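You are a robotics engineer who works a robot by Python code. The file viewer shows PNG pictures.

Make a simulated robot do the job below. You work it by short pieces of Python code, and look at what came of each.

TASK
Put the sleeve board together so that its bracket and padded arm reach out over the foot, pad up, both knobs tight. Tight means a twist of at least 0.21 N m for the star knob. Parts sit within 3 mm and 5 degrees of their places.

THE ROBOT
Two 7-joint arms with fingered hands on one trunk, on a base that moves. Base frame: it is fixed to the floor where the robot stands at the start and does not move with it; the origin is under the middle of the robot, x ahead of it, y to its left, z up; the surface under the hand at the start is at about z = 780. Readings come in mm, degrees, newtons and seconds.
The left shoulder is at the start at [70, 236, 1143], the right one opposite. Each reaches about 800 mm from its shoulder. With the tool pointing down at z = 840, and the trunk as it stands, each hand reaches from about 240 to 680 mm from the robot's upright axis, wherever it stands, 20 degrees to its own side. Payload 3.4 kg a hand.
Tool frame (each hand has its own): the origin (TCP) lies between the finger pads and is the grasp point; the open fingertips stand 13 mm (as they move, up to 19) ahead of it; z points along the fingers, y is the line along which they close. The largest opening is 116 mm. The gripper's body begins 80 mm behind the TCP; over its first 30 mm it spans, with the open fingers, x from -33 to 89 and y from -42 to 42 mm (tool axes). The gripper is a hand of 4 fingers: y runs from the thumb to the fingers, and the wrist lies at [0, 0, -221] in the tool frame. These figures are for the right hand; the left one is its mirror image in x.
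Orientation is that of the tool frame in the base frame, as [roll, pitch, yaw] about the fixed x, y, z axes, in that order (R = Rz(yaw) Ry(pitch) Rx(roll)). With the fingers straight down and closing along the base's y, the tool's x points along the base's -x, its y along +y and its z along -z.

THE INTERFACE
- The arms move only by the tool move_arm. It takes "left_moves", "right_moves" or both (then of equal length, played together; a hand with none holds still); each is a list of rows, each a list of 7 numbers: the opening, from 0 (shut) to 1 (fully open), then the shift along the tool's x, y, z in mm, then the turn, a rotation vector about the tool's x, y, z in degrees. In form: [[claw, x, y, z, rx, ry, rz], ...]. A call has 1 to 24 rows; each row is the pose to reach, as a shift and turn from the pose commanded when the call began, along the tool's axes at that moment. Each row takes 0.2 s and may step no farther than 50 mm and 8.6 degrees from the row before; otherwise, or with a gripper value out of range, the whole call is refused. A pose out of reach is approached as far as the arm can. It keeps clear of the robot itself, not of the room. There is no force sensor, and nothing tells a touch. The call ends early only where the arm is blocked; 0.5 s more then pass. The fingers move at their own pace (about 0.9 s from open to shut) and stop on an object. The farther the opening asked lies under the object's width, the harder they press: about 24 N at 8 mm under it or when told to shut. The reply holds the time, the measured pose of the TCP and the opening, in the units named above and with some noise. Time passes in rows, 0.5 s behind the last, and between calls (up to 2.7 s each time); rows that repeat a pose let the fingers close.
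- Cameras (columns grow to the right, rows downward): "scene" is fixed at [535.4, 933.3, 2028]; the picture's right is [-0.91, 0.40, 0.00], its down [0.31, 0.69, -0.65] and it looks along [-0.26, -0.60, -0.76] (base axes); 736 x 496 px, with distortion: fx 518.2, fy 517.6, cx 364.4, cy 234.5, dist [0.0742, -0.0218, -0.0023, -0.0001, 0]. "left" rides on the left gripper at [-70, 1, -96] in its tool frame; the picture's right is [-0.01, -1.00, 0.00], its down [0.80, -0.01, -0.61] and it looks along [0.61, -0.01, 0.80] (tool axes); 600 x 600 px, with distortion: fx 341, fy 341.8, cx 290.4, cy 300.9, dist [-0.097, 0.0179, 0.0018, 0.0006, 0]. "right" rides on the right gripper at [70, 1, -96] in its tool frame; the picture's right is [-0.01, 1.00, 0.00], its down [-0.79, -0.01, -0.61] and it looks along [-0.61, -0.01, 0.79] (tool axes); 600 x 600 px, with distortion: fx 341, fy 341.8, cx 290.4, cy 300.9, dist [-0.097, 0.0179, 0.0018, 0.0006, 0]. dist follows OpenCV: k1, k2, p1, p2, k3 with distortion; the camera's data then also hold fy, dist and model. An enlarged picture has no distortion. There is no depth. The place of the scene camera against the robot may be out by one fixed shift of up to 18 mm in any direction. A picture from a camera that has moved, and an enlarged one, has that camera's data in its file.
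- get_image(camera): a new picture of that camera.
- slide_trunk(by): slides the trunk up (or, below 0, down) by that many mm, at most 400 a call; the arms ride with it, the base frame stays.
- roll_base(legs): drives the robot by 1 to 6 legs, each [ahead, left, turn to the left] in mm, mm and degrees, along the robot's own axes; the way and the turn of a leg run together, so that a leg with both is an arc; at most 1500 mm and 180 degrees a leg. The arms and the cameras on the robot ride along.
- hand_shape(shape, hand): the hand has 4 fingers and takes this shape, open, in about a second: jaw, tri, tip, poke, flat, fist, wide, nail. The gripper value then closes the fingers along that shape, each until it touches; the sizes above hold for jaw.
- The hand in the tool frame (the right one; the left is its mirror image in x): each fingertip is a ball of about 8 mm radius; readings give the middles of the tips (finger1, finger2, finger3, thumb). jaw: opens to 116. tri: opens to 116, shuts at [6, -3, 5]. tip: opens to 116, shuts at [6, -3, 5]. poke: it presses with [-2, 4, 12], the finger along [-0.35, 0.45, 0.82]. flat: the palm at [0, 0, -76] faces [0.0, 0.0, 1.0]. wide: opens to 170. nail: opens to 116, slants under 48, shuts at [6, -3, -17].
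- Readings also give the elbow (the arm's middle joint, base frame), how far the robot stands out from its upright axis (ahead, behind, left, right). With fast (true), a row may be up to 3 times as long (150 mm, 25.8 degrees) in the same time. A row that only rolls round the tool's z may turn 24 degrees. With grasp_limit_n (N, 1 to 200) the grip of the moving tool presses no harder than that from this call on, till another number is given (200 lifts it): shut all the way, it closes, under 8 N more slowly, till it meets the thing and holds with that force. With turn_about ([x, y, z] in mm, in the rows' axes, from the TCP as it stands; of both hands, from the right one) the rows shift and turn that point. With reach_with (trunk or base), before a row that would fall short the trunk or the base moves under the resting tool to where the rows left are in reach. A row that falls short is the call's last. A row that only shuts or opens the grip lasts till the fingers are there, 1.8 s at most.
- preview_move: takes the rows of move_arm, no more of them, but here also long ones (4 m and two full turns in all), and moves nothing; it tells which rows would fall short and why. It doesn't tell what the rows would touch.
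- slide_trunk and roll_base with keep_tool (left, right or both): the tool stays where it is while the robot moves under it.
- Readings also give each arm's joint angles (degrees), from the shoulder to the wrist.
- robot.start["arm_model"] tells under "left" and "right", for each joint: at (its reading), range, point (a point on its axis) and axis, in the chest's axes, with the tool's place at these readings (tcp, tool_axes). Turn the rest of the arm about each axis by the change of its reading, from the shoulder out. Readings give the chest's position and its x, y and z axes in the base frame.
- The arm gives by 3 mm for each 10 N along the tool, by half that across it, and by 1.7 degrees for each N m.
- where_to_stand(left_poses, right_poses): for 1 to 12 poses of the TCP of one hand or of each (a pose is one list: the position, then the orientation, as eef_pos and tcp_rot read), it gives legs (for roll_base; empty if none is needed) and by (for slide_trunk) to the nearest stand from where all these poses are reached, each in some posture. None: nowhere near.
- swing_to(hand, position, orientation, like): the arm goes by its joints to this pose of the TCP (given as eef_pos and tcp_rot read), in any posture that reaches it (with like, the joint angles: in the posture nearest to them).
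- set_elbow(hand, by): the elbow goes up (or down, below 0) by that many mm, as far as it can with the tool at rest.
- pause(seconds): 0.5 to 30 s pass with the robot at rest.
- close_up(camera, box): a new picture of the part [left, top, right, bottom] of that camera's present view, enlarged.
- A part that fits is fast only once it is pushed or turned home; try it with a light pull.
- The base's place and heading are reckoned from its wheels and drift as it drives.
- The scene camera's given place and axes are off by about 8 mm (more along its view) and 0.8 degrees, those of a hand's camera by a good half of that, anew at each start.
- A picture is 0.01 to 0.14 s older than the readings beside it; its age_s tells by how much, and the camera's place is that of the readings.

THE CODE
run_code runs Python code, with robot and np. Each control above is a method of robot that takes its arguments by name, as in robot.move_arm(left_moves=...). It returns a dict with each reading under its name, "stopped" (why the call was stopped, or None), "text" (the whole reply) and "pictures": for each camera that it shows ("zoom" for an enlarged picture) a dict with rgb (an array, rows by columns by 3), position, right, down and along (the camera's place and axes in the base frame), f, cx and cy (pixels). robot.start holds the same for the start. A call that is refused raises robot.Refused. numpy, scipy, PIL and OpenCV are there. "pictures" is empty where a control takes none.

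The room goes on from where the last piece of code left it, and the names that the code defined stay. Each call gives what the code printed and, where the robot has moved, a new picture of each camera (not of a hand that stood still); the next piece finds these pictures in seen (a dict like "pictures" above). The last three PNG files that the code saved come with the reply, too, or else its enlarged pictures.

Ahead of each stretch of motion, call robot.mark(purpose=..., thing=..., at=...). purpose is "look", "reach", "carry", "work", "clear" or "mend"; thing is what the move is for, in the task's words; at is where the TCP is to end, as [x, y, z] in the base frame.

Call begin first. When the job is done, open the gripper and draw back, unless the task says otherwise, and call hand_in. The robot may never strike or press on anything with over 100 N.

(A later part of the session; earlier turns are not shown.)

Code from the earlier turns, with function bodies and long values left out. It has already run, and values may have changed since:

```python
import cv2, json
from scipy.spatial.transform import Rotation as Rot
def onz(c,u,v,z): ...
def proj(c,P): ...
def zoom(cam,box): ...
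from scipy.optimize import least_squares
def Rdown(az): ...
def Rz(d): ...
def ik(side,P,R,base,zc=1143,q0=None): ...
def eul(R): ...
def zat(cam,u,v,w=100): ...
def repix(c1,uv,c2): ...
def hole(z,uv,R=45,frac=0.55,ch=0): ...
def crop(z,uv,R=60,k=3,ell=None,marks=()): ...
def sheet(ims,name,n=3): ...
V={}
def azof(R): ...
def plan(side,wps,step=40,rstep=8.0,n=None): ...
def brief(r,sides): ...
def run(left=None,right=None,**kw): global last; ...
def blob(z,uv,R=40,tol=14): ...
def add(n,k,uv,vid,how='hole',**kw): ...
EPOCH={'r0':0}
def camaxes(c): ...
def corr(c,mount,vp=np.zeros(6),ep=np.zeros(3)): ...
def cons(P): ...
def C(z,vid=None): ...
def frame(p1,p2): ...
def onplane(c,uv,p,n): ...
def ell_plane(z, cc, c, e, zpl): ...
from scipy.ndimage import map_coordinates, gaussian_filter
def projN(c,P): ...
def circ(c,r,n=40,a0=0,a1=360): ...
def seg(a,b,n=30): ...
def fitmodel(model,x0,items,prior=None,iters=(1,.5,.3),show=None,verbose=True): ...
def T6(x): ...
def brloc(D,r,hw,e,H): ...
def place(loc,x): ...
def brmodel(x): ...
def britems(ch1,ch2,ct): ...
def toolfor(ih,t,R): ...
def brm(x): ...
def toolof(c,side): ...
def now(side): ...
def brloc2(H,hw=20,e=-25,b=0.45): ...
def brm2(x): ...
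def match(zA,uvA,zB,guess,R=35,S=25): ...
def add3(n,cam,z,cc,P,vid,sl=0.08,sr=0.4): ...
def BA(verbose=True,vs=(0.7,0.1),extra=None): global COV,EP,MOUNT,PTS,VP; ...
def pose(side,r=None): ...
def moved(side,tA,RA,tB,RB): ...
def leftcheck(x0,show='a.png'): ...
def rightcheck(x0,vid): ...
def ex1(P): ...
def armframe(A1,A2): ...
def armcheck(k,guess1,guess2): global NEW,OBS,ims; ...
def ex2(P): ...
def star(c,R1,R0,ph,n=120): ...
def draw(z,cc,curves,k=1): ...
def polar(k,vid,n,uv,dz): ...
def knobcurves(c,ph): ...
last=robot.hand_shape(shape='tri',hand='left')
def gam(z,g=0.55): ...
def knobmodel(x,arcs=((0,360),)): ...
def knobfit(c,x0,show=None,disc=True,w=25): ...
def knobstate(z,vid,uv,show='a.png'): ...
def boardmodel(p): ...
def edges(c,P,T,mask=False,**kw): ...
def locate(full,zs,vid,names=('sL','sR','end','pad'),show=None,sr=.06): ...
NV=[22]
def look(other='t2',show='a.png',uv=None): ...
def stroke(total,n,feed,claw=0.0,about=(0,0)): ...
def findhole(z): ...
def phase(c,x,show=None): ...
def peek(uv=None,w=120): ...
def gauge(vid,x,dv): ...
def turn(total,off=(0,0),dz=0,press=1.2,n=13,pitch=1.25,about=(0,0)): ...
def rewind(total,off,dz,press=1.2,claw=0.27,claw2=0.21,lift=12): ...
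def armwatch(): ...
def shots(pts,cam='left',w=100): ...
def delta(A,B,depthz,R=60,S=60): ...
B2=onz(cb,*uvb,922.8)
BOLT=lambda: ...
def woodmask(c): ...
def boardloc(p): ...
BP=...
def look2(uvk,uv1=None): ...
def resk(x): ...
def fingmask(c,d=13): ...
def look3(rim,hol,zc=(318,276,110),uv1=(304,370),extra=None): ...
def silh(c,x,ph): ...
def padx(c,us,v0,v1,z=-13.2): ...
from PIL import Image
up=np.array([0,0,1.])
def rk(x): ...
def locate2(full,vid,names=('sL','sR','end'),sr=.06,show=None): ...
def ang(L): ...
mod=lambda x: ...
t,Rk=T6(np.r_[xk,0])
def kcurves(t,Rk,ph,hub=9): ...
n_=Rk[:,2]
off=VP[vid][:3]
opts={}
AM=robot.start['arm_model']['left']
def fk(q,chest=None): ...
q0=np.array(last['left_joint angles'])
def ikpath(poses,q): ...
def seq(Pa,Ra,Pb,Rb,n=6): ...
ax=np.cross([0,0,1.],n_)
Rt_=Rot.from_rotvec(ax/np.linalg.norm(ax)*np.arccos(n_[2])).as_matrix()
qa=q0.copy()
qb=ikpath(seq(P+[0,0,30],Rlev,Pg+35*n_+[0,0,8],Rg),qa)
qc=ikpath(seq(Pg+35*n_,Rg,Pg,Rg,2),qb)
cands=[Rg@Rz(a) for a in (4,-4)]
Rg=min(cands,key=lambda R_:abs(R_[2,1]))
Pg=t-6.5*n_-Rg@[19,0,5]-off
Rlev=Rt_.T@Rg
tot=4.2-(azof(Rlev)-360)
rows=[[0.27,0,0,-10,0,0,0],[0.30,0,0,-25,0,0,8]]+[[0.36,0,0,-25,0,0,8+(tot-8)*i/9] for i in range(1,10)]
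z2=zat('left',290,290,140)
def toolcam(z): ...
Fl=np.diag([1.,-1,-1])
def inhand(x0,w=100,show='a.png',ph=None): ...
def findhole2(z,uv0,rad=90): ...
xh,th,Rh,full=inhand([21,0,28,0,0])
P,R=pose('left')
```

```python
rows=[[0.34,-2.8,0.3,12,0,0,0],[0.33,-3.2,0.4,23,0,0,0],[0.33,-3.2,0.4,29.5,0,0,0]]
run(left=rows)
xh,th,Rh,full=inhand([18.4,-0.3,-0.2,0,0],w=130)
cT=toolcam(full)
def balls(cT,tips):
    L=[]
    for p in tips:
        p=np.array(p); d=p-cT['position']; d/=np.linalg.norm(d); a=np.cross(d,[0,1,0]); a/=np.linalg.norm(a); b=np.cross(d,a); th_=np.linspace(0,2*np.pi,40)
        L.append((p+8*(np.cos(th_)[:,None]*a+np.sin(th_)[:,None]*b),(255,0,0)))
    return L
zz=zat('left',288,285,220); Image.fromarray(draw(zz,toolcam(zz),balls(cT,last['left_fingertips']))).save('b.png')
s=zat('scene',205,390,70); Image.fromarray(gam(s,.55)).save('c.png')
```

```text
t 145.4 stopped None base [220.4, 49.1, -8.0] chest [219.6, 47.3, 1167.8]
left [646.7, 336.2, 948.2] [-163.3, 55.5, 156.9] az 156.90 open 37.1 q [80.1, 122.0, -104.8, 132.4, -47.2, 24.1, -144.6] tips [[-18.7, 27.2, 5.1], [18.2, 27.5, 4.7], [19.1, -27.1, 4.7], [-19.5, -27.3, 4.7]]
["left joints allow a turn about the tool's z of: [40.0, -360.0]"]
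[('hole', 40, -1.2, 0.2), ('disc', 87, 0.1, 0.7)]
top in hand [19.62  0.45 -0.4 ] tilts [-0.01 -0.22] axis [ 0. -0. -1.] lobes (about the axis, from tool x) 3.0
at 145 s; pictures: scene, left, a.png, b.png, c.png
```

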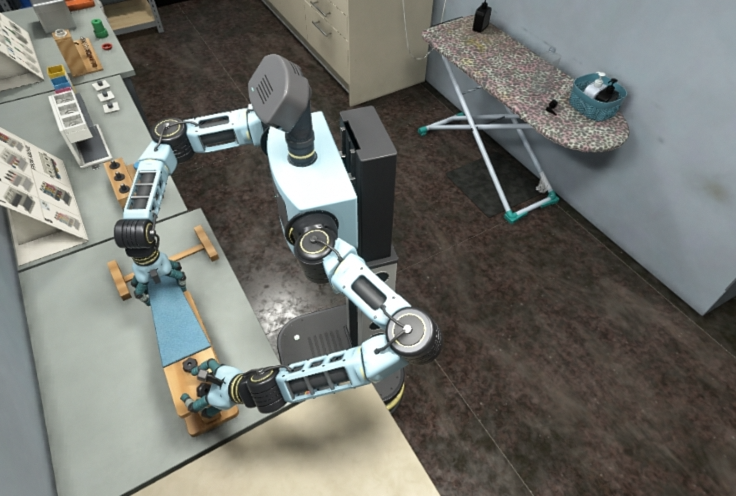

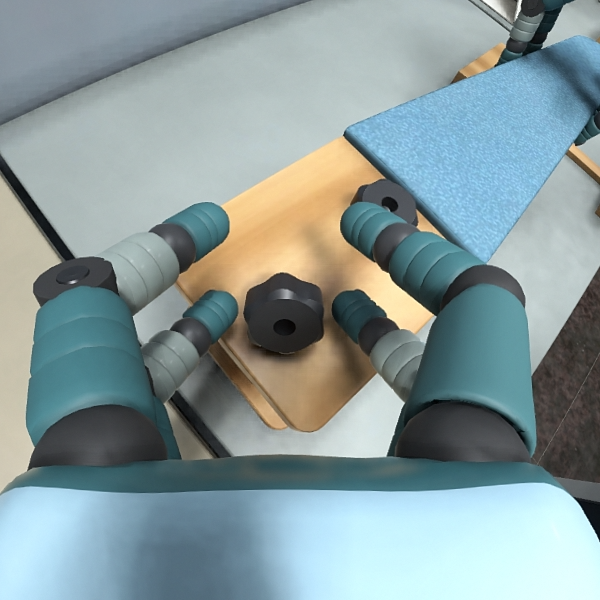

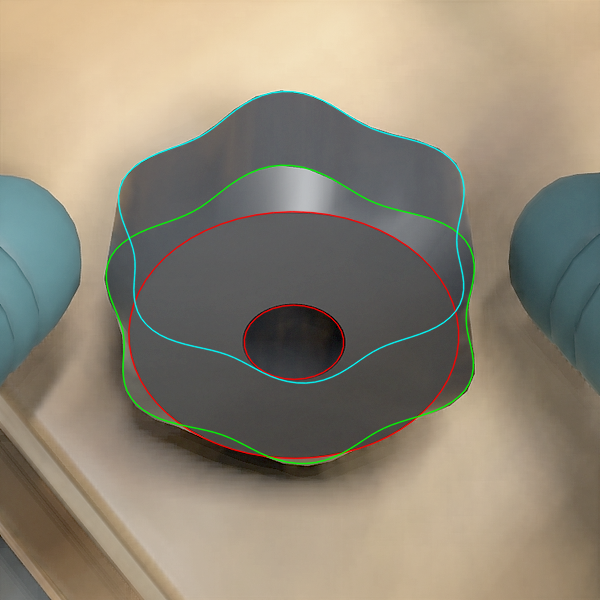

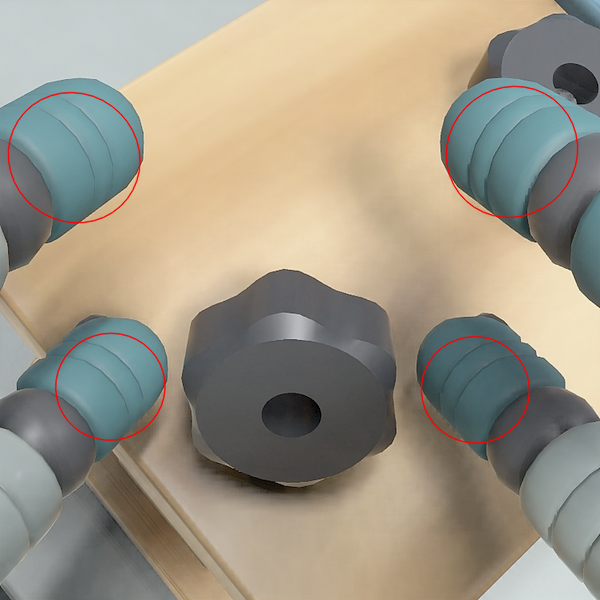

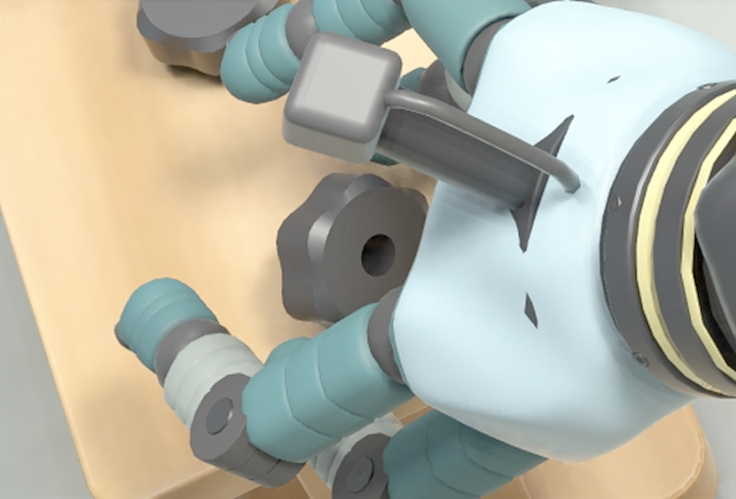

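```python
run(left=[[0.33,1.0,0.5,1.2,0,0,0],[0.0,1.0,0.5,1.2,0,0,0],[0.0,1.0,0.5,1.2,0,0,0]],grasp_limit_n=7.5)
xh,th,Rh,full=inhand([18.6,0,-1.6,0,0],w=130)
```

```text
t 150.8 stopped None base [220.4, 49.1, -8.0] chest [219.6, 47.3, 1167.8]
left [646.9, 337.1, 946.7] [-163.3, 55.5, 156.9] az 156.90 open 6.6 q [80.4, 121.9, -105.3, 132.1, -47.0, 24.1, -145.1] tips [[-18.9, 7.4, 4.5], [18.9, 22.5, 4.1], [19.6, -22.2, 4.2], [-18.5, -4.4, 4.2]]
["left joints allow a turn about the tool's z of: [40.0, -360.0]"]
[('hole', 40, -1.2, 0.1), ('disc', 89, 0.2, 0.8)]
top in hand [17.35  0.51 -1.4 ] tilts [1.56 0.68] axis [-0.01  0.03 -1.  ] lobes (about the axis, from tool x) 8.0
at 151 s; pictures: scene, left, a.png
```

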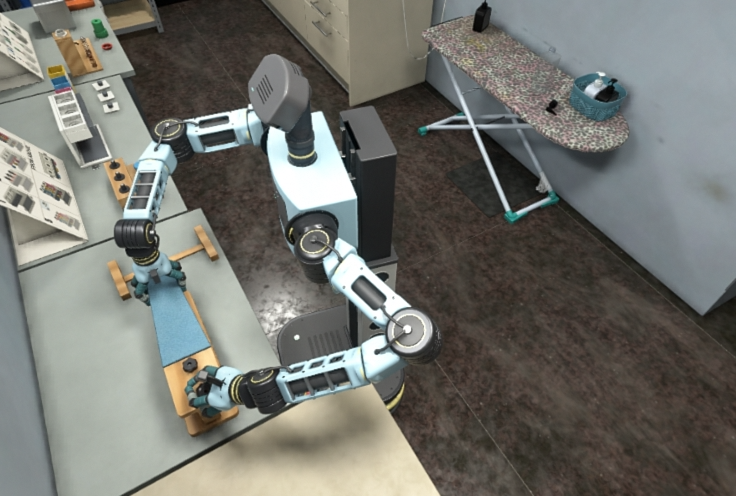

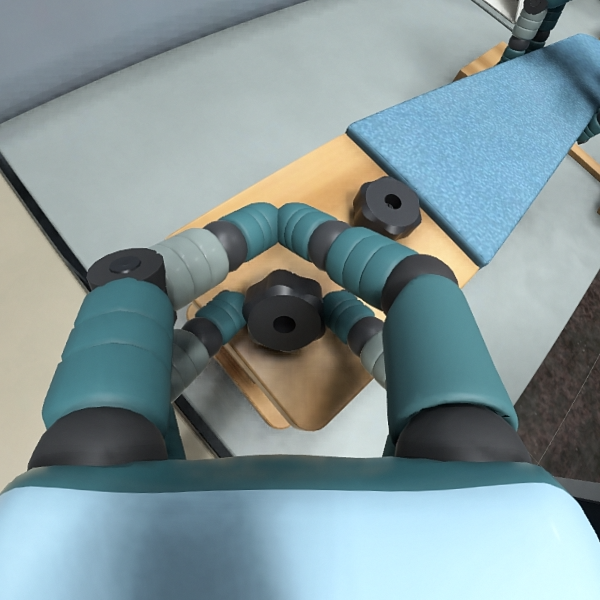

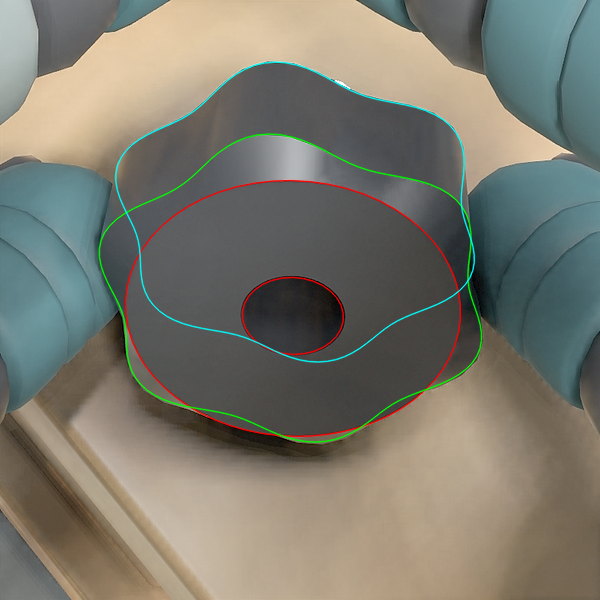

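```python
P,R=pose('left'); kt=np.array([17.35,0.5,5.0]); K0=P+R@kt
Rf=Rdown(184); Kf=B2+[0,0,42-6.4]-np.array([0.5,0.5,1.4])
rv=Rot.from_matrix(R.T@Rf).as_rotvec(); print(np.degrees(np.linalg.norm(rv)))
K1=K0+n_*3+up*6; K2=K0+n_*4+up*18
wps=[(K1-R@kt,R,0.0)]
N=9
for i in range(1,N+1):
    s=i/N; Ri=R@Rot.from_rotvec(rv*s).as_matrix()
    Ki=(1-s)**2*K1+2*s*(1-s)*np.r_[K2[:2],Kf[2]+2]+s*s*Kf
    wps.append((Ki-Ri@kt,Ri,0.0))
robot.mark(purpose='carry',thing='second star knob',at=[float(a) for a in wps[-1][0]])
run(left=plan('left',wps,n=1))
xh,th,Rh,full=inhand(xh,w=130)
zb=zat('left',287,262,100); Image.fromarray(gam(zb,.6)).save('b.png')
```

```text
66.78895460454488
t 155.9 stopped None base [220.3, 49.1, -7.9] chest [221.1, 46.5, 1167.4]
left [667.8, 328.6, 962.2] [180.0, 0.1, -176.1] az -176.10 open 6.6 q [43.8, 74.3, -35.8, 117.5, -96.1, 103.1, -41.4] tips [[-18.9, 7.4, 4.5], [18.9, 22.5, 4.1], [19.6, -22.2, 4.2], [-19.0, -3.4, 4.7]]
["left joints allow a turn about the tool's z of: [130.0, -210.0]"]
[('hole', 40, -1.0, 0.2), ('disc', 90, 0.1, 0.6)]
top in hand [17.42  0.43 -1.27] tilts [1.35 0.78] axis [-0.01  0.02 -1.  ] lobes (about the axis, from tool x) 9.0
at 157 s; pictures: scene, left, a.png, b.png
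```

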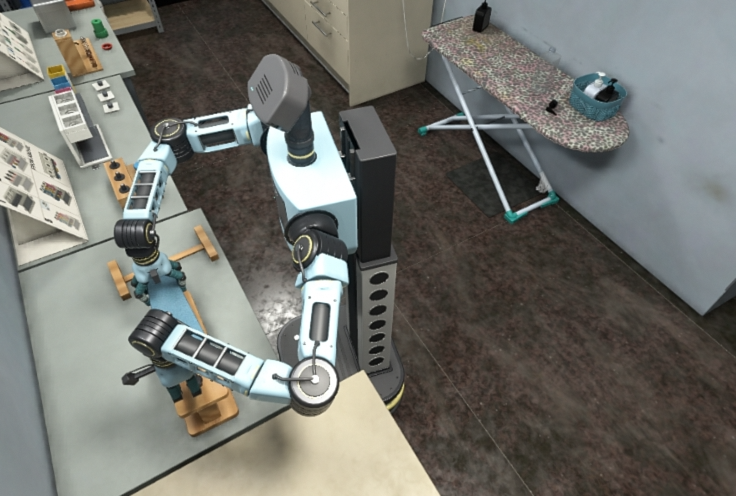

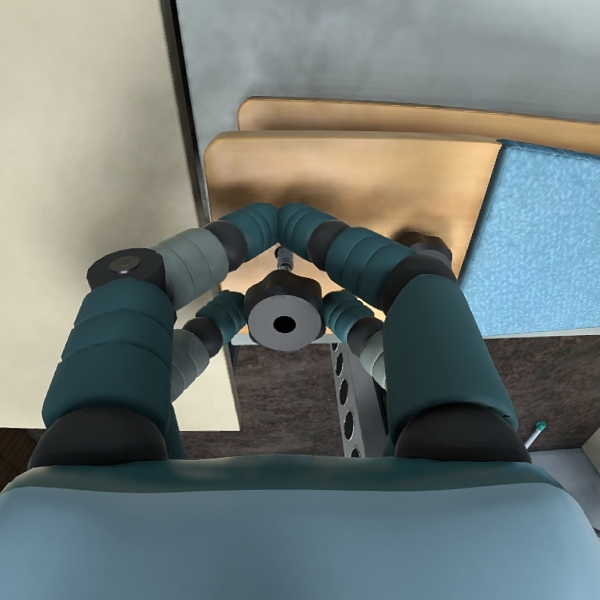

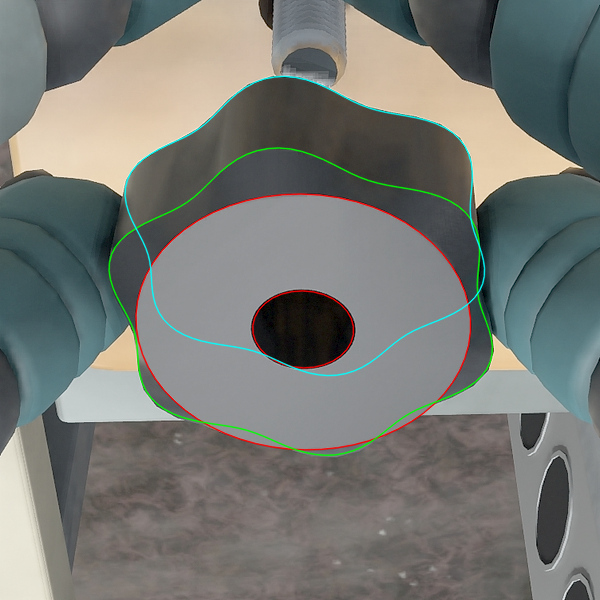

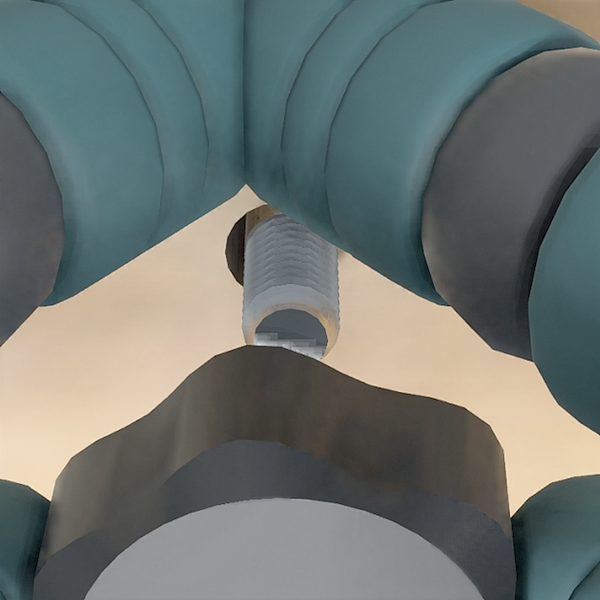

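```python
vid='l%d'%NV[0]; NV[0]+=1; EPOCH[vid]=2; V[vid]=full; V[vid+'z']=zb
VP[vid]=locate2(full,vid,names=('sL','sR','end','pad'),show='a.png')
cb=C(zb,vid); cg=dict(cb,rgb=gam(cb,.6))
tipuv=[(255,336),(260,322),(274,311),(290,309),(308,313),(321,323),(328,338),(325,350)]
def rt(x): return np.array([np.linalg.norm(onz(cb,*uv,B2[2])[:2]-x[:2])-x[2] for uv in tipuv])
xt=least_squares(rt,[650.7,328.5,3]).x; print('tip',xt)
tipm=lambda x:{'t':circ((x[0],x[1],B2[2]),2.97,30,-100,100)}
xt2=fitmodel(tipm,xt[:2],[(cg,'t',dict(w=5,ch=[.33]*3,ming=.5))],iters=(1,.6),show='b.png'); print(xt2)
Pt,Rt=toolof(full,'left'); Pt=Pt+VP[vid][:3]; Rt=Rot.from_rotvec(np.radians(VP[vid][3:])).as_matrix()@Rt
with np.printoptions(precision=2):
    top=Pt+Rt@th; axk=Rt@Rh[:,2]; tip=np.r_[xt2,B2[2]]
    print('tool',Pt,'top-tip',top-tip,'bottom-tip',top-18.7*axk-tip,'axis',axk)
    print('tip in tool',Rt.T@(tip-Pt),'cam',toolcam(full)['position'])
cur=[(circ(np.r_[xt2,B2[2]],2.97)[0],(255,0,0)),(circ(np.r_[xt2,B2[2]-1.0],4)[0],(0,255,0)),(circ(np.r_[xt2,909.7],4)[0],(0,255,0))]
Image.fromarray(draw(zb,cb,cur,k=2)).save('c.png')
```

```text
[('sL', 70, 0.0, 0.2), ('sR', 35, 1.0, 1.5), ('end', 23, 0.2, 1.2), ('pad', 28, -0.0, 0.1)]
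[ 1.  -0.3  1.2  0.   0.1 -0. ]
tip [649.4 328.1   3. ]
[('t', 30, -0.0, 0.5)]
[649.4 328.1]
tool [668.07 329.29 963.41] top-tip [ 1.22  0.4  41.92] bottom-tip [ 0.95 -0.07 23.23] axis [0.01 0.03 1.  ]
tip in tool [18.55  0.13 40.65] cam [-69.01  -1.28 -99.75]
at 157 s; pictures: a.png, b.png, c.png
```

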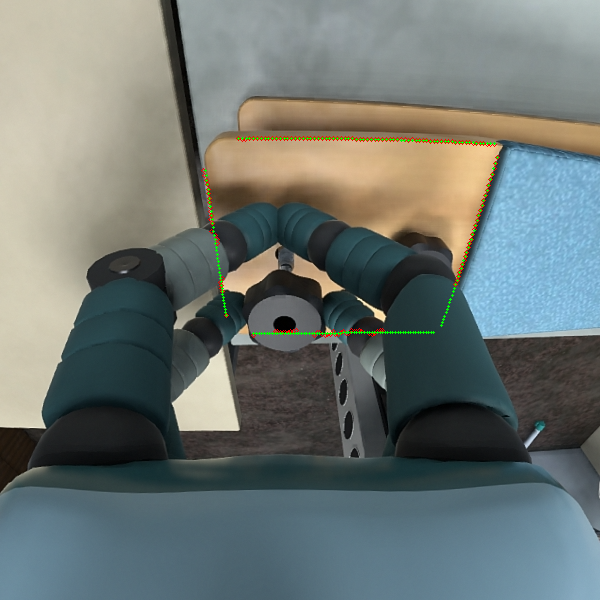

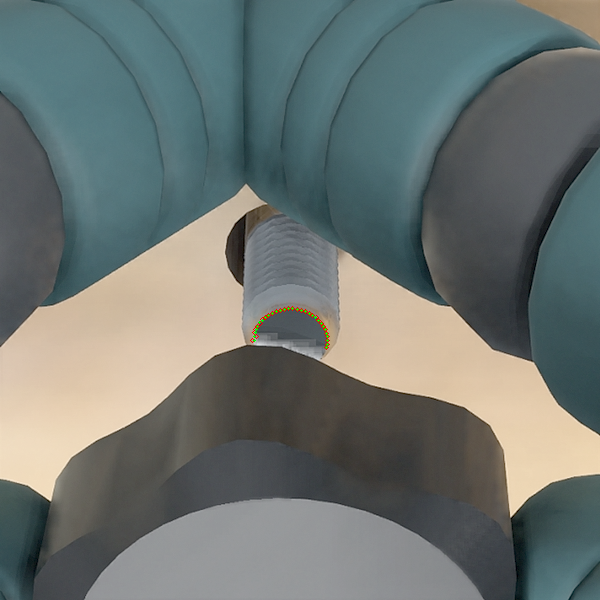

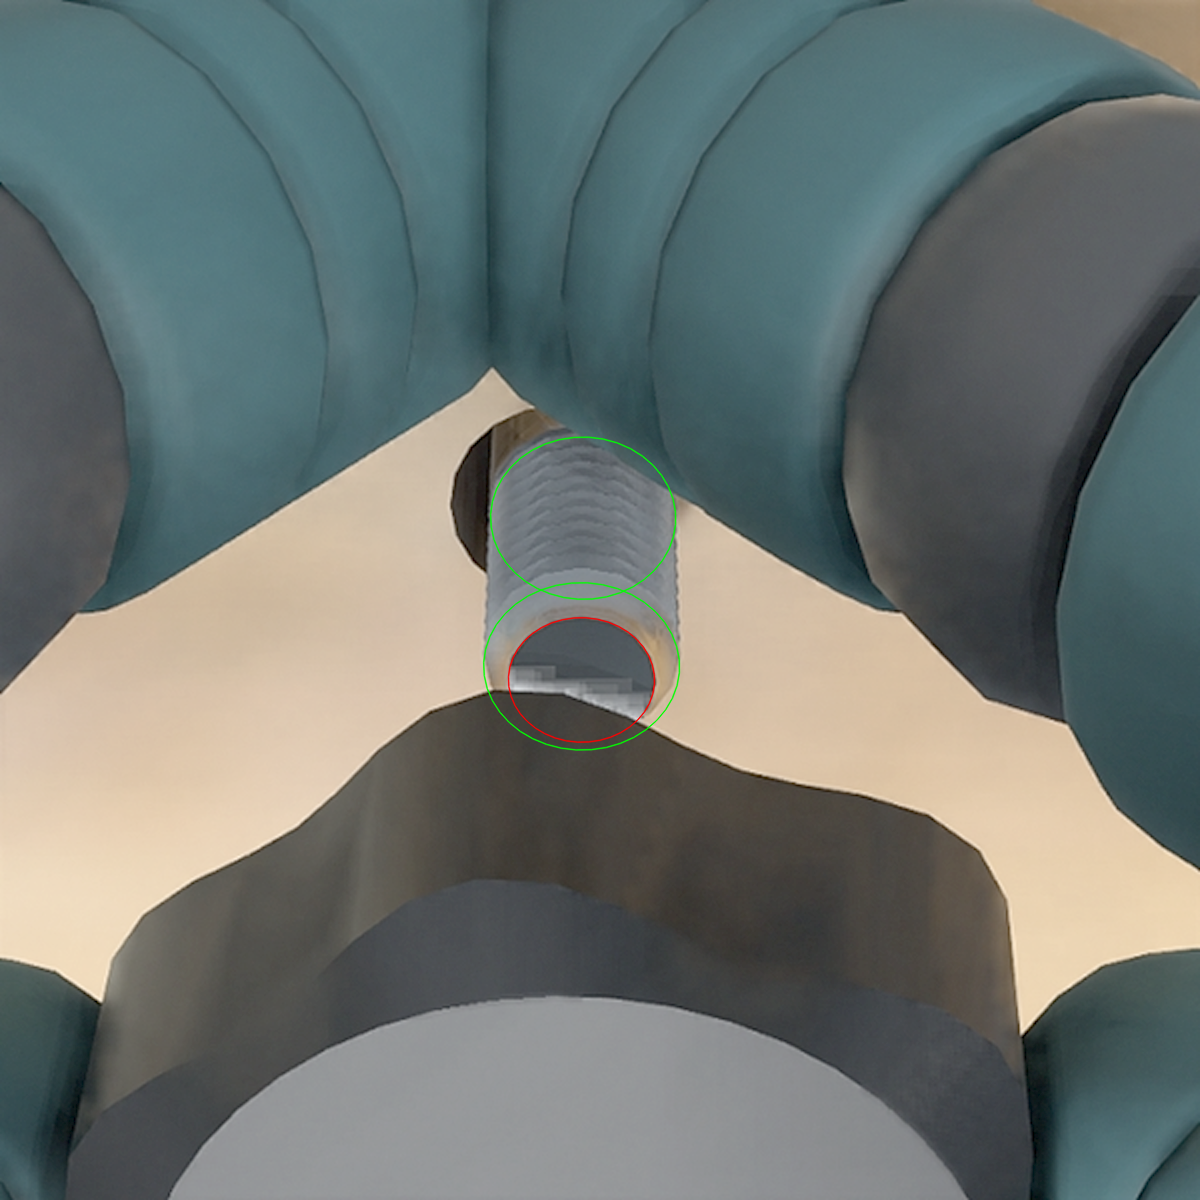

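```python
cs0=C(dict(seen['scene'],cam='scene')) if 'scene' in seen else None
u,v=proj(cs0,B2+[0,0,20]); s=zat('scene',u,v,60); cs=C(s)
Image.fromarray(gam(s,.5)).save('a.png')
Image.fromarray(draw(s,cs,[(circ(B2,2.97)[0],(255,0,0)),(circ(B2-[0,0,13],4)[0],(255,0,0)),(circ(top,14)[0],(0,255,0))])).save('b.png')
```

```text
at 159 s; pictures: a.png, b.png
```

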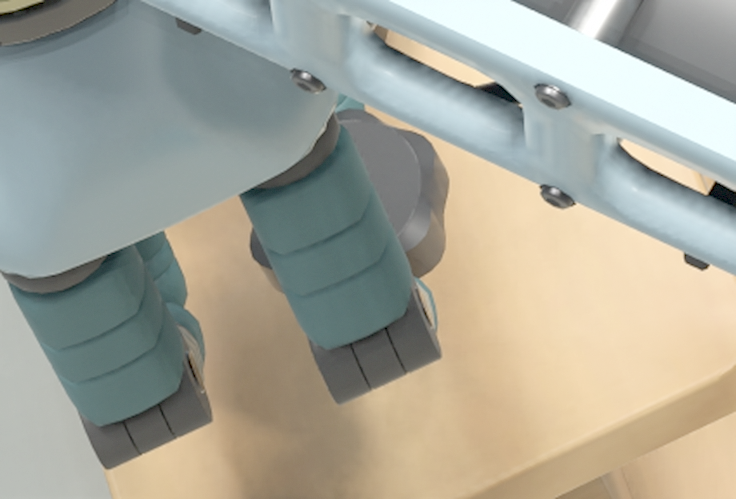

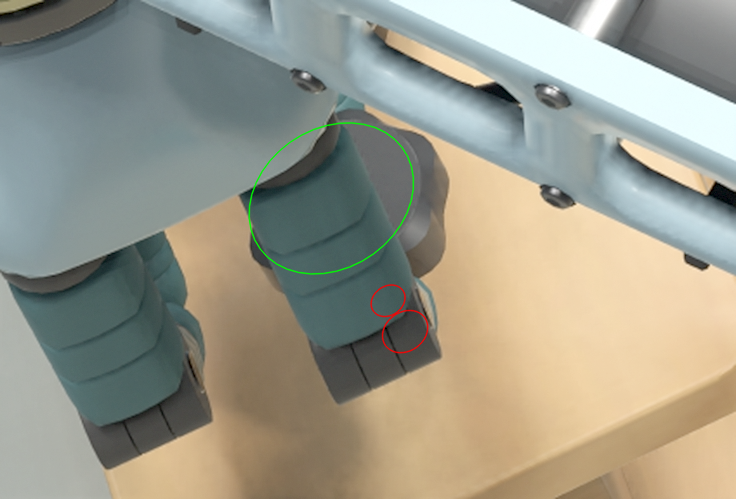

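```python
def locate3(full,names=('sL','pad'),show=None,sr=.04):
    c0=C(full); pos=c0['position']; M=boardmodel(BP); v0=np.zeros(6)
    def model(v):
        R=Rot.from_rotvec(np.radians(v[3:])).as_matrix()
        return {k:((P-pos-v[:3])@R+pos,T@R) for k,(P,T) in M.items()}
    def m2(v):
        D=model(v); D['end']=tuple(a[ENDSEL] for a in D['end']); return D
    v=fitmodel(m2,v0,[(c0,e,dict(w=4,sm=0.6,sig=0.6,ming=3)) for e in names],prior=lambda v:np.repeat(v/np.array([1.5]*3+[sr]*3),3)/1.7,iters=(1.2,1,.6,.3),show=show)
    Pt,Rt=toolof(full,'left'); 
    with np.printoptions(precision=2): print('view',v,'tool',Pt+v[:3])
    return v,Pt+v[:3],Rot.from_rotvec(np.radians(v[3:])).as_matrix()@Rt
ENDSEL=np.arange(40)[projN(C(full),boardmodel(BP)['end'][0])[:,1]<215]
fullA=full; vA,PA,RA=locate3(fullA,('sL','pad','end'))
cbA=corr(zb,MOUNT['left'],vA); tipA=np.r_[least_squares(lambda x:np.array([np.linalg.norm(onz(cbA,*uv,B2[2])[:2]-x[:2])-2.97 for uv in tipuv]),[650.7,328.5]).x,B2[2]]
print('tip',tipA,'in tool',RA.T@(tipA-PA))
robot.mark(purpose='carry',thing='second star knob',at=[667.6,328.4,932.0])
run(left=[[0,0.1,0.1,12,-0.6,0,0],[0,0.2,0.2,20,-1.0,0,0]])
xh,th,Rh,full=inhand(xh,w=130)
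vB,PB,RB=locate3(full,('sL','pad','end'),show='b.png')
with np.printoptions(precision=2): print('bottom - tip',PB+RB@(th-18.7*Rh[:,2])-tipA,'axis',RB@Rh[:,2])
```

```text
[('sL', 70, -0.0, 0.2), ('pad', 28, 0.0, 0.2), ('end', 11, -0.2, 1.0)]
view [ 0.66 -0.36  1.05 -0.01  0.01 -0.02] tool [667.72 329.27 963.28]
tip [649.6 328.  922.8] in tool [18.2  0.1 40.5]
t 159.6 stopped None base [220.4, 49.1, -8.0] chest [221.2, 46.4, 1167.4]
left [664.9, 329.7, 941.9] [178.8, 0.1, -176.2] az -176.20 open 6.6 q [41.8, 74.4, -37.5, 118.0, -98.8, 100.9, -41.2] tips [[-18.9, 7.4, 4.5], [18.9, 22.5, 4.1], [19.6, -22.2, 4.2], [-19.0, -3.4, 4.7]]
["left joints allow a turn about the tool's z of: [130.0, -210.0]"]
[('hole', 40, -0.9, 0.2), ('disc', 90, 0.1, 0.8)]
top in hand [17.44  0.43 -1.27] tilts [1.31 0.63] axis [-0.01  0.02 -1.  ] lobes (about the axis, from tool x) 9.0
[('sL', 70, 0.0, 0.2), ('pad', 30, -0.0, 0.1), ('end', 11, 0.2, 0.8)]
view [-0.03  0.2   2.42  0.01  0.    0.1 ] tool [666.42 329.93 942.97]
bottom - tip [-0.75  1.04  2.74] axis [0.01 0.   1.  ]
at 160 s; pictures: scene, left, a.png, b.png
```

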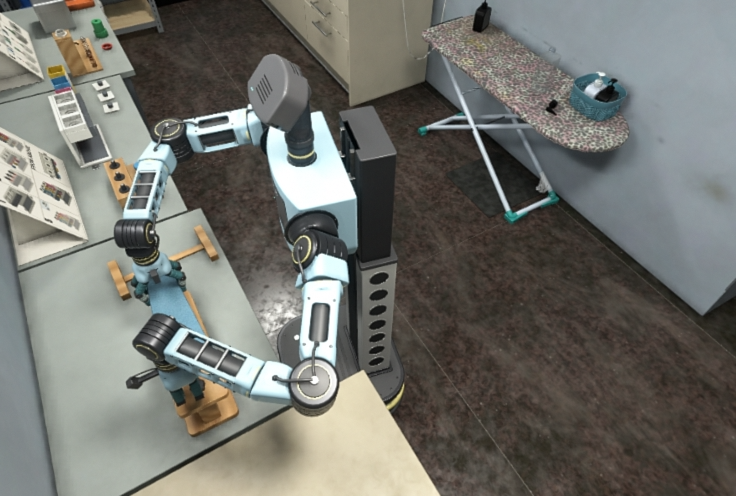

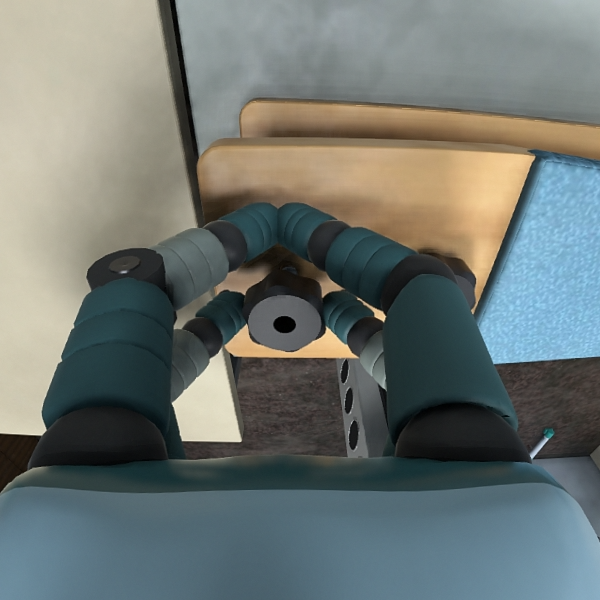

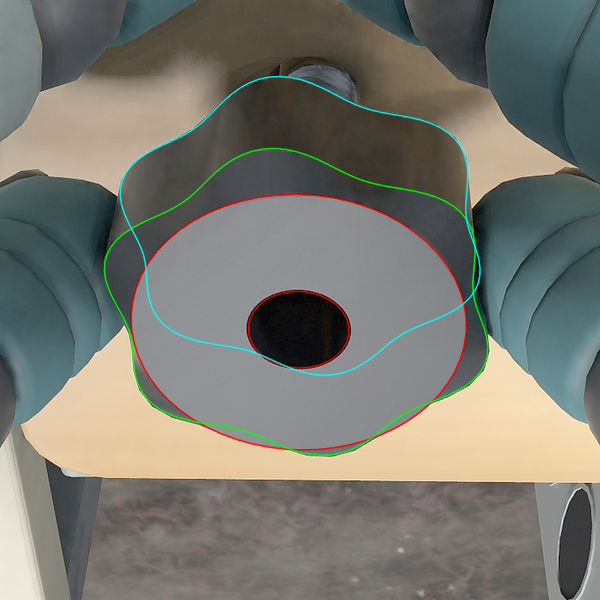

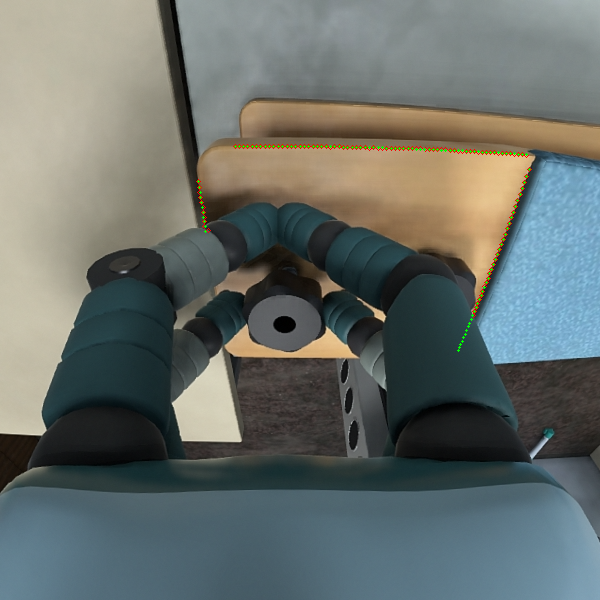

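```python
zc=zat('left',287,275,100); cT=toolcam(zc)
tipT=RB.T@(tipA-PB); axT=RB.T@up; print(tipT,axT)
cur=[(circ(tipT-axT*d,4)[0],(0,255,0)) for d in (13.1,10)]
Image.fromarray(crop(dict(zc,rgb=draw(dict(zc,rgb=gam(zc,.7)),cT,cur)),(310,260),100,4)).save('a.png') if False else None
im=draw(dict(zc,rgb=gam(zc,.8)),cT,cur,k=3)[600:1050,650:1250]; im0=draw(dict(zc,rgb=gam(zc,.7)),cT,[],k=3)[600:1050,650:1250]
Image.fromarray(np.vstack([im,im0])).save('a.png')
```

```text
[17.  -1.1 20.1] [-0.  0. -1.]
at 162 s; pictures: a.png
```

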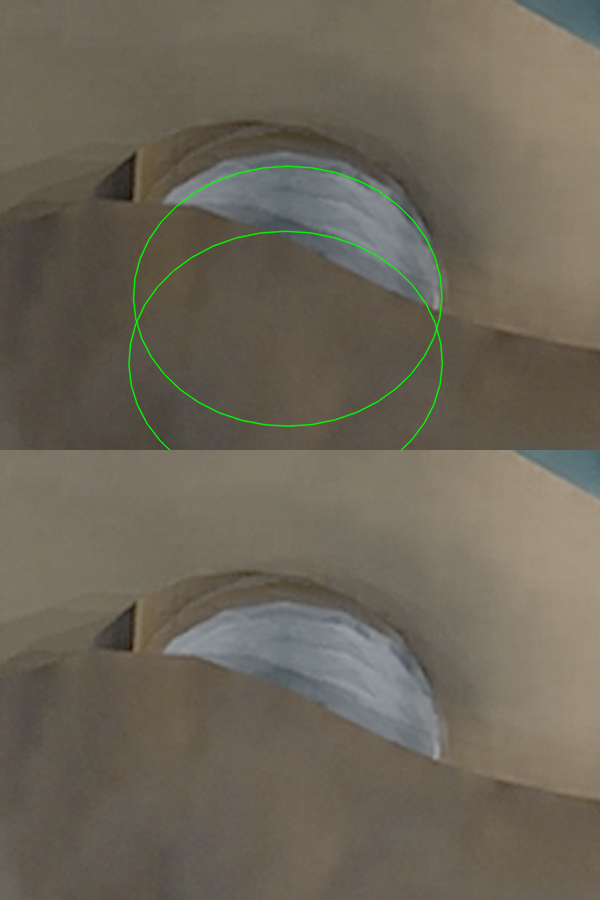

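```python
def chk():
    global xh,th,Rh,full,PB,RB
    xh,th,Rh,full=inhand(xh,w=130)
    vB,PB,RB=locate3(full,('sL','pad','end'))
    with np.printoptions(precision=2): print('bottom - tip',PB+RB@(th-18.7*Rh[:,2])-tipA,'top - tip',PB+RB@th-tipA,'axis',RB@Rh[:,2],'tip in tool',RB.T@(tipA-PB))
run(left=[[0,-1.5,-1.2,0.5,0,0,0],[0,-1.5,-1.2,2.2,0,0,0]])
chk()
```

```text
t 164.7 stopped None base [220.4, 49.1, -8.0] chest [221.1, 46.5, 1167.4]
left [665.9, 328.1, 939.1] [178.8, 0.0, -176.2] az -176.20 open 6.6 q [41.8, 73.9, -37.8, 117.8, -99.3, 100.8, -41.2] tips [[-18.9, 7.4, 4.5], [18.9, 22.5, 4.1], [19.6, -22.2, 4.2], [-19.0, -3.4, 4.7]]
["left joints allow a turn about the tool's z of: [130.0, -210.0]"]
[('hole', 40, -0.9, 0.2), ('disc', 90, 0.1, 0.8)]
top in hand [17.46  0.44 -1.27] tilts [1.26 0.47] axis [-0.01  0.02 -1.  ] lobes (about the axis, from tool x) 10.0
[('sL', 70, 0.0, 0.4), ('pad', 29, 0.0, 0.3), ('end', 9, 0.0, 0.4)]
view [ 0.3  -1.25 -0.71 -0.    0.   -0.01] tool [667.34 326.99 938.05]
bottom - tip [ 0.2  -1.87 -2.18] top - tip [ 0.34 -1.81 16.52] axis [0.01 0.   1.  ] tip in tool [17.68  1.95 15.28]
at 165 s; pictures: scene, a.png
```

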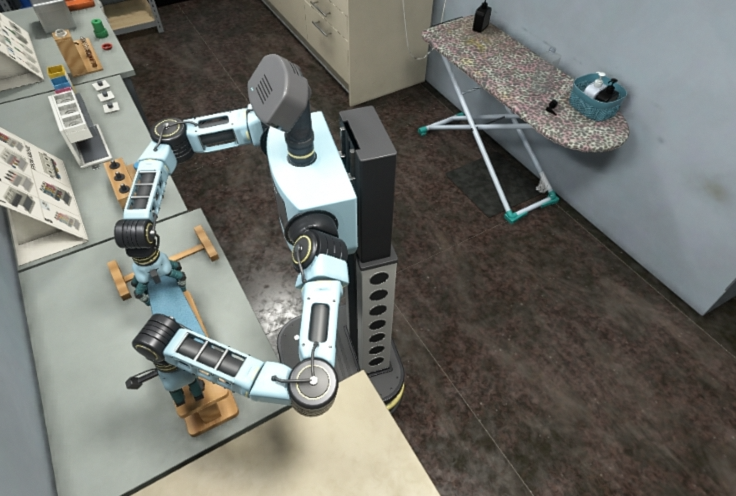

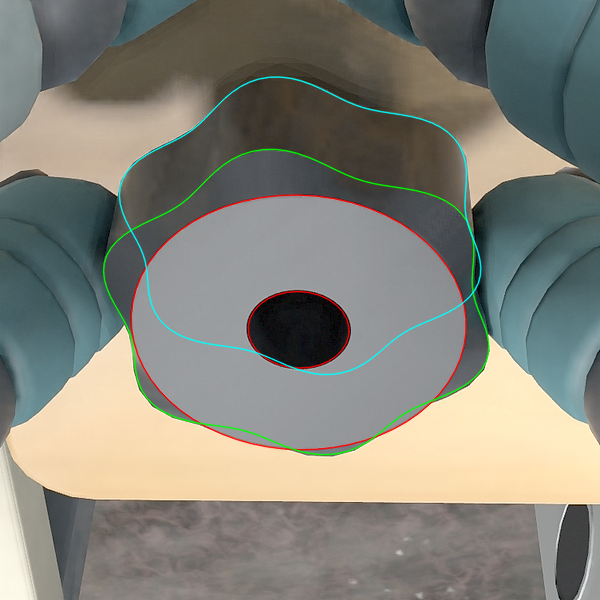

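```python
def locate4(full,show=None,sr=.04,v0=None):
    c0=C(full); pos=c0['position']; M=boardmodel(BP); v0=np.array([.3,0,1.2,0,0,0]) if v0 is None else v0
    uv=projN(c0,M['sR'][0]); M['sR']=tuple(a[(uv[:,0]>245)&(uv[:,0]<352)] for a in M['sR'])
    uv=projN(c0,M['pad'][0]); M['pad']=tuple(a[(uv[:,1]<290)] for a in M['pad'])
    def model(v):
        R=Rot.from_rotvec(np.radians(v[3:])).as_matrix()
        return {k:((P-pos-v[:3])@R+pos,T@R) for k,(P,T) in M.items()}
    v=fitmodel(model,v0,[(c0,e,dict(w=4,sm=0.6,sig=0.6,ming=3)) for e in ('sL','sR','pad')],prior=lambda v:np.repeat((v-[.3,0,1.2,0,0,0])/np.array([1.5]*3+[sr]*3),3)/1.7,iters=(1.2,1,.6,.3),show=show)
    Pt,Rt=toolof(full,'left'); 
    with np.printoptions(precision=2): print('view',v,'tool',Pt+v[:3])
    return v,Pt+v[:3],Rot.from_rotvec(np.radians(v[3:])).as_matrix()@Rt
vC,PC,RC=locate4(full,'b.png')
locate3(full,('sL','pad','end'),show='c.png')
with np.printoptions(precision=2): print('bottom - tipA',PC+RC@(th-18.7*Rh[:,2])-tipA,'- B2',PC+RC@(th-18.7*Rh[:,2])-B2)
```

```text
[('sL', 70, 0.0, 0.4), ('sR', 36, 0.0, 0.1), ('pad', 22, 0.0, 0.1)]
view [ 0.66  0.1   1.2  -0.    0.   -0.01] tool [667.7  328.34 939.96]
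[('sL', 70, 0.0, 0.4), ('pad', 29, 0.0, 0.3), ('end', 9, 0.0, 0.4)]
view [ 0.3  -1.25 -0.71 -0.    0.   -0.01] tool [667.34 326.99 938.05]
bottom - tipA [ 0.56 -0.53 -0.27] - B2 [-0.6  -0.99 -0.27]
at 165 s; pictures: b.png, c.png
```

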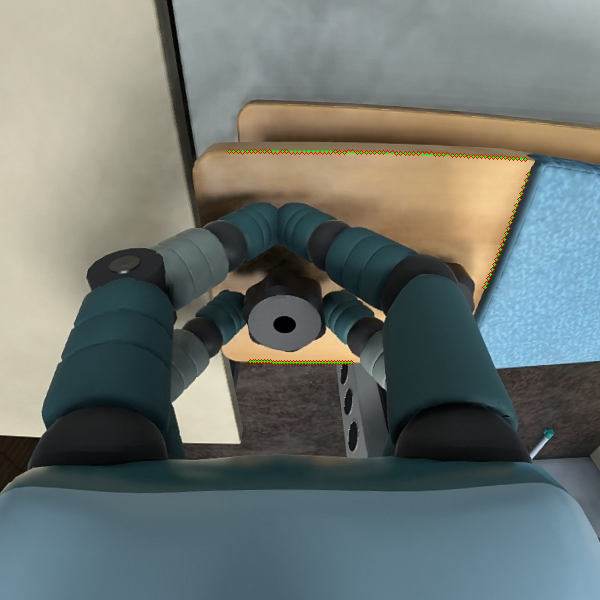

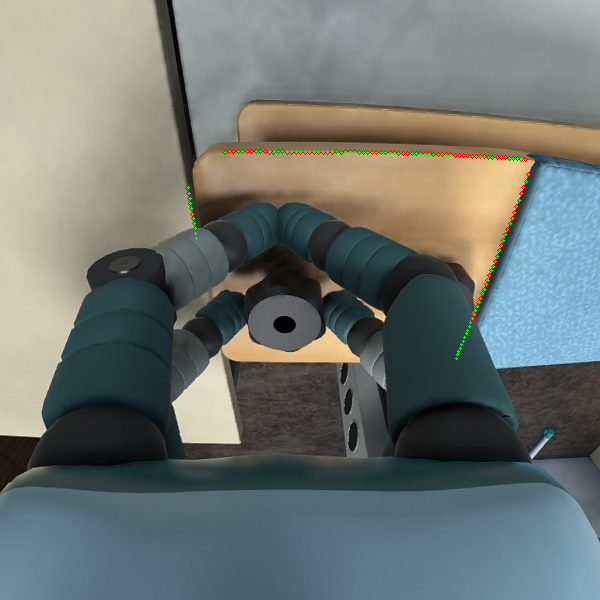

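```python
def chk():
    global xh,th,Rh,full,PB,RB
    xh,th,Rh,full=inhand(xh,w=130)
    vB,PB,RB=locate4(full)
    with np.printoptions(precision=2): print('bottom - tip',PB+RB@(th-18.7*Rh[:,2])-tipA,'top - tip',PB+RB@th-tipA,'axis',RB@Rh[:,2],'tip in tool',RB.T@(tipA-PB))
run(left=[[0,0,0.2,1.8,0,0,0],[0,0,0.3,3.5,0,0,0]])
chk()
```

```text
t 167.7 stopped None base [220.4, 49.1, -8.0] chest [221.1, 46.5, 1167.4]
left [667.3, 328.0, 935.4] [178.8, 0.0, -176.2] az -176.20 open 6.6 q [41.4, 73.8, -38.0, 117.6, -99.7, 100.3, -41.3] tips [[-18.9, 7.4, 4.5], [18.9, 22.5, 4.1], [19.6, -22.2, 4.2], [-19.0, -3.4, 4.7]]
["left joints allow a turn about the tool's z of: [130.0, -210.0]"]
[('hole', 40, -0.9, 0.2), ('disc', 90, 0.2, 0.8)]
top in hand [17.4   0.44 -1.29] tilts [1.28 0.77] axis [-0.01  0.02 -1.  ] lobes (about the axis, from tool x) 10.0
[('sL', 70, 0.0, 0.6), ('sR', 36, -0.0, 0.2), ('pad', 20, 0.0, 0.1)]
view [ 0.14  0.18  1.51 -0.    0.    0.  ] tool [667.95 328.21 936.24]
bottom - tip [ 0.8  -0.63 -4.01] top - tip [ 1.01 -0.6  14.69] axis [0.01 0.   1.  ] tip in tool [18.4   0.79 13.41]
at 168 s; pictures: scene, left, a.png
```

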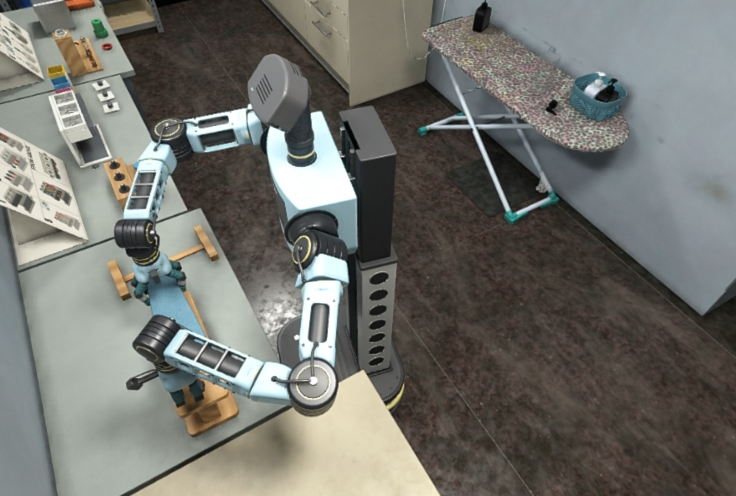

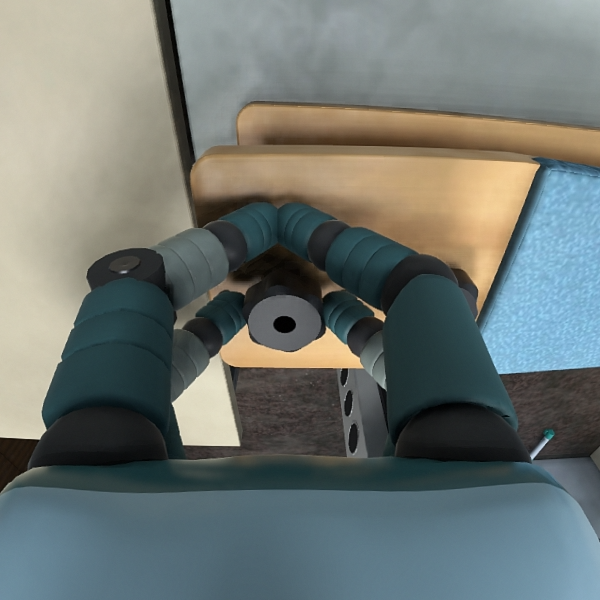

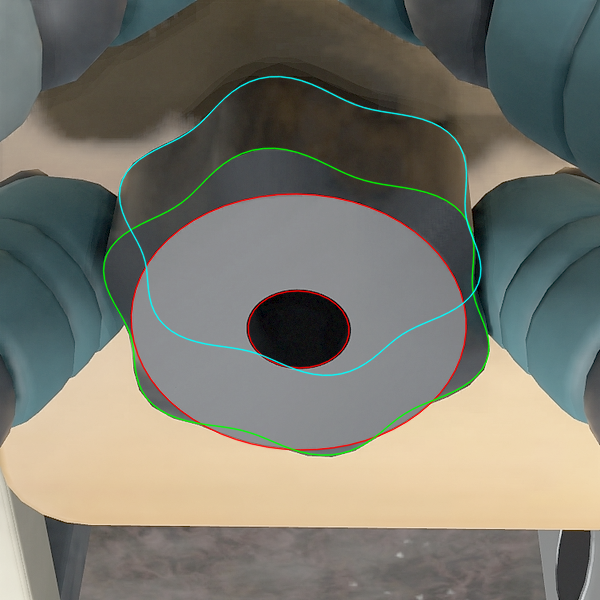

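```python
run(left=[[0,0,0.1,2.0,0,0,0],[0,0,0.2,3.6,0,0,0],[0,0,0.2,3.6,0,0,0],[0.33,0,0.2,3.6,0,0,0]],grasp_limit_n=15)
chk()
```

```text
t 171.4 stopped None base [220.4, 49.1, -8.0] chest [221.1, 46.4, 1167.4]
left [667.3, 329.7, 932.4] [178.8, 0.0, -176.2] az -176.20 open 38.8 q [40.9, 74.0, -38.2, 117.6, -99.9, 99.7, -41.4] tips [[-18.8, 26.9, 4.3], [19.7, 26.5, 4.7], [18.7, -27.9, 3.5], [-19.1, -26.9, 5.2]]
["left joints allow a turn about the tool's z of: [130.0, -210.0]"]
[('hole', 40, -0.9, 0.2), ('disc', 90, 0.1, 0.8)]
top in hand [17.34  0.36 -2.41] tilts [1.03 0.02] axis [-0.    0.02 -1.  ] lobes (about the axis, from tool x) 10.0
[('sL', 70, 0.0, 0.4), ('sR', 35, 0.0, 0.2), ('pad', 16, 0.0, 0.1)]
view [ 0.25 -0.2   0.07  0.01 -0.    0.08] tool [667.65 328.36 932.38]
bottom - tip [ 0.79 -0.49 -6.73] top - tip [ 0.78 -0.55 11.97] axis [-0. -0.  1.] tip in tool [18.09  0.71  9.57]
at 171 s; pictures: scene, left, a.png
```

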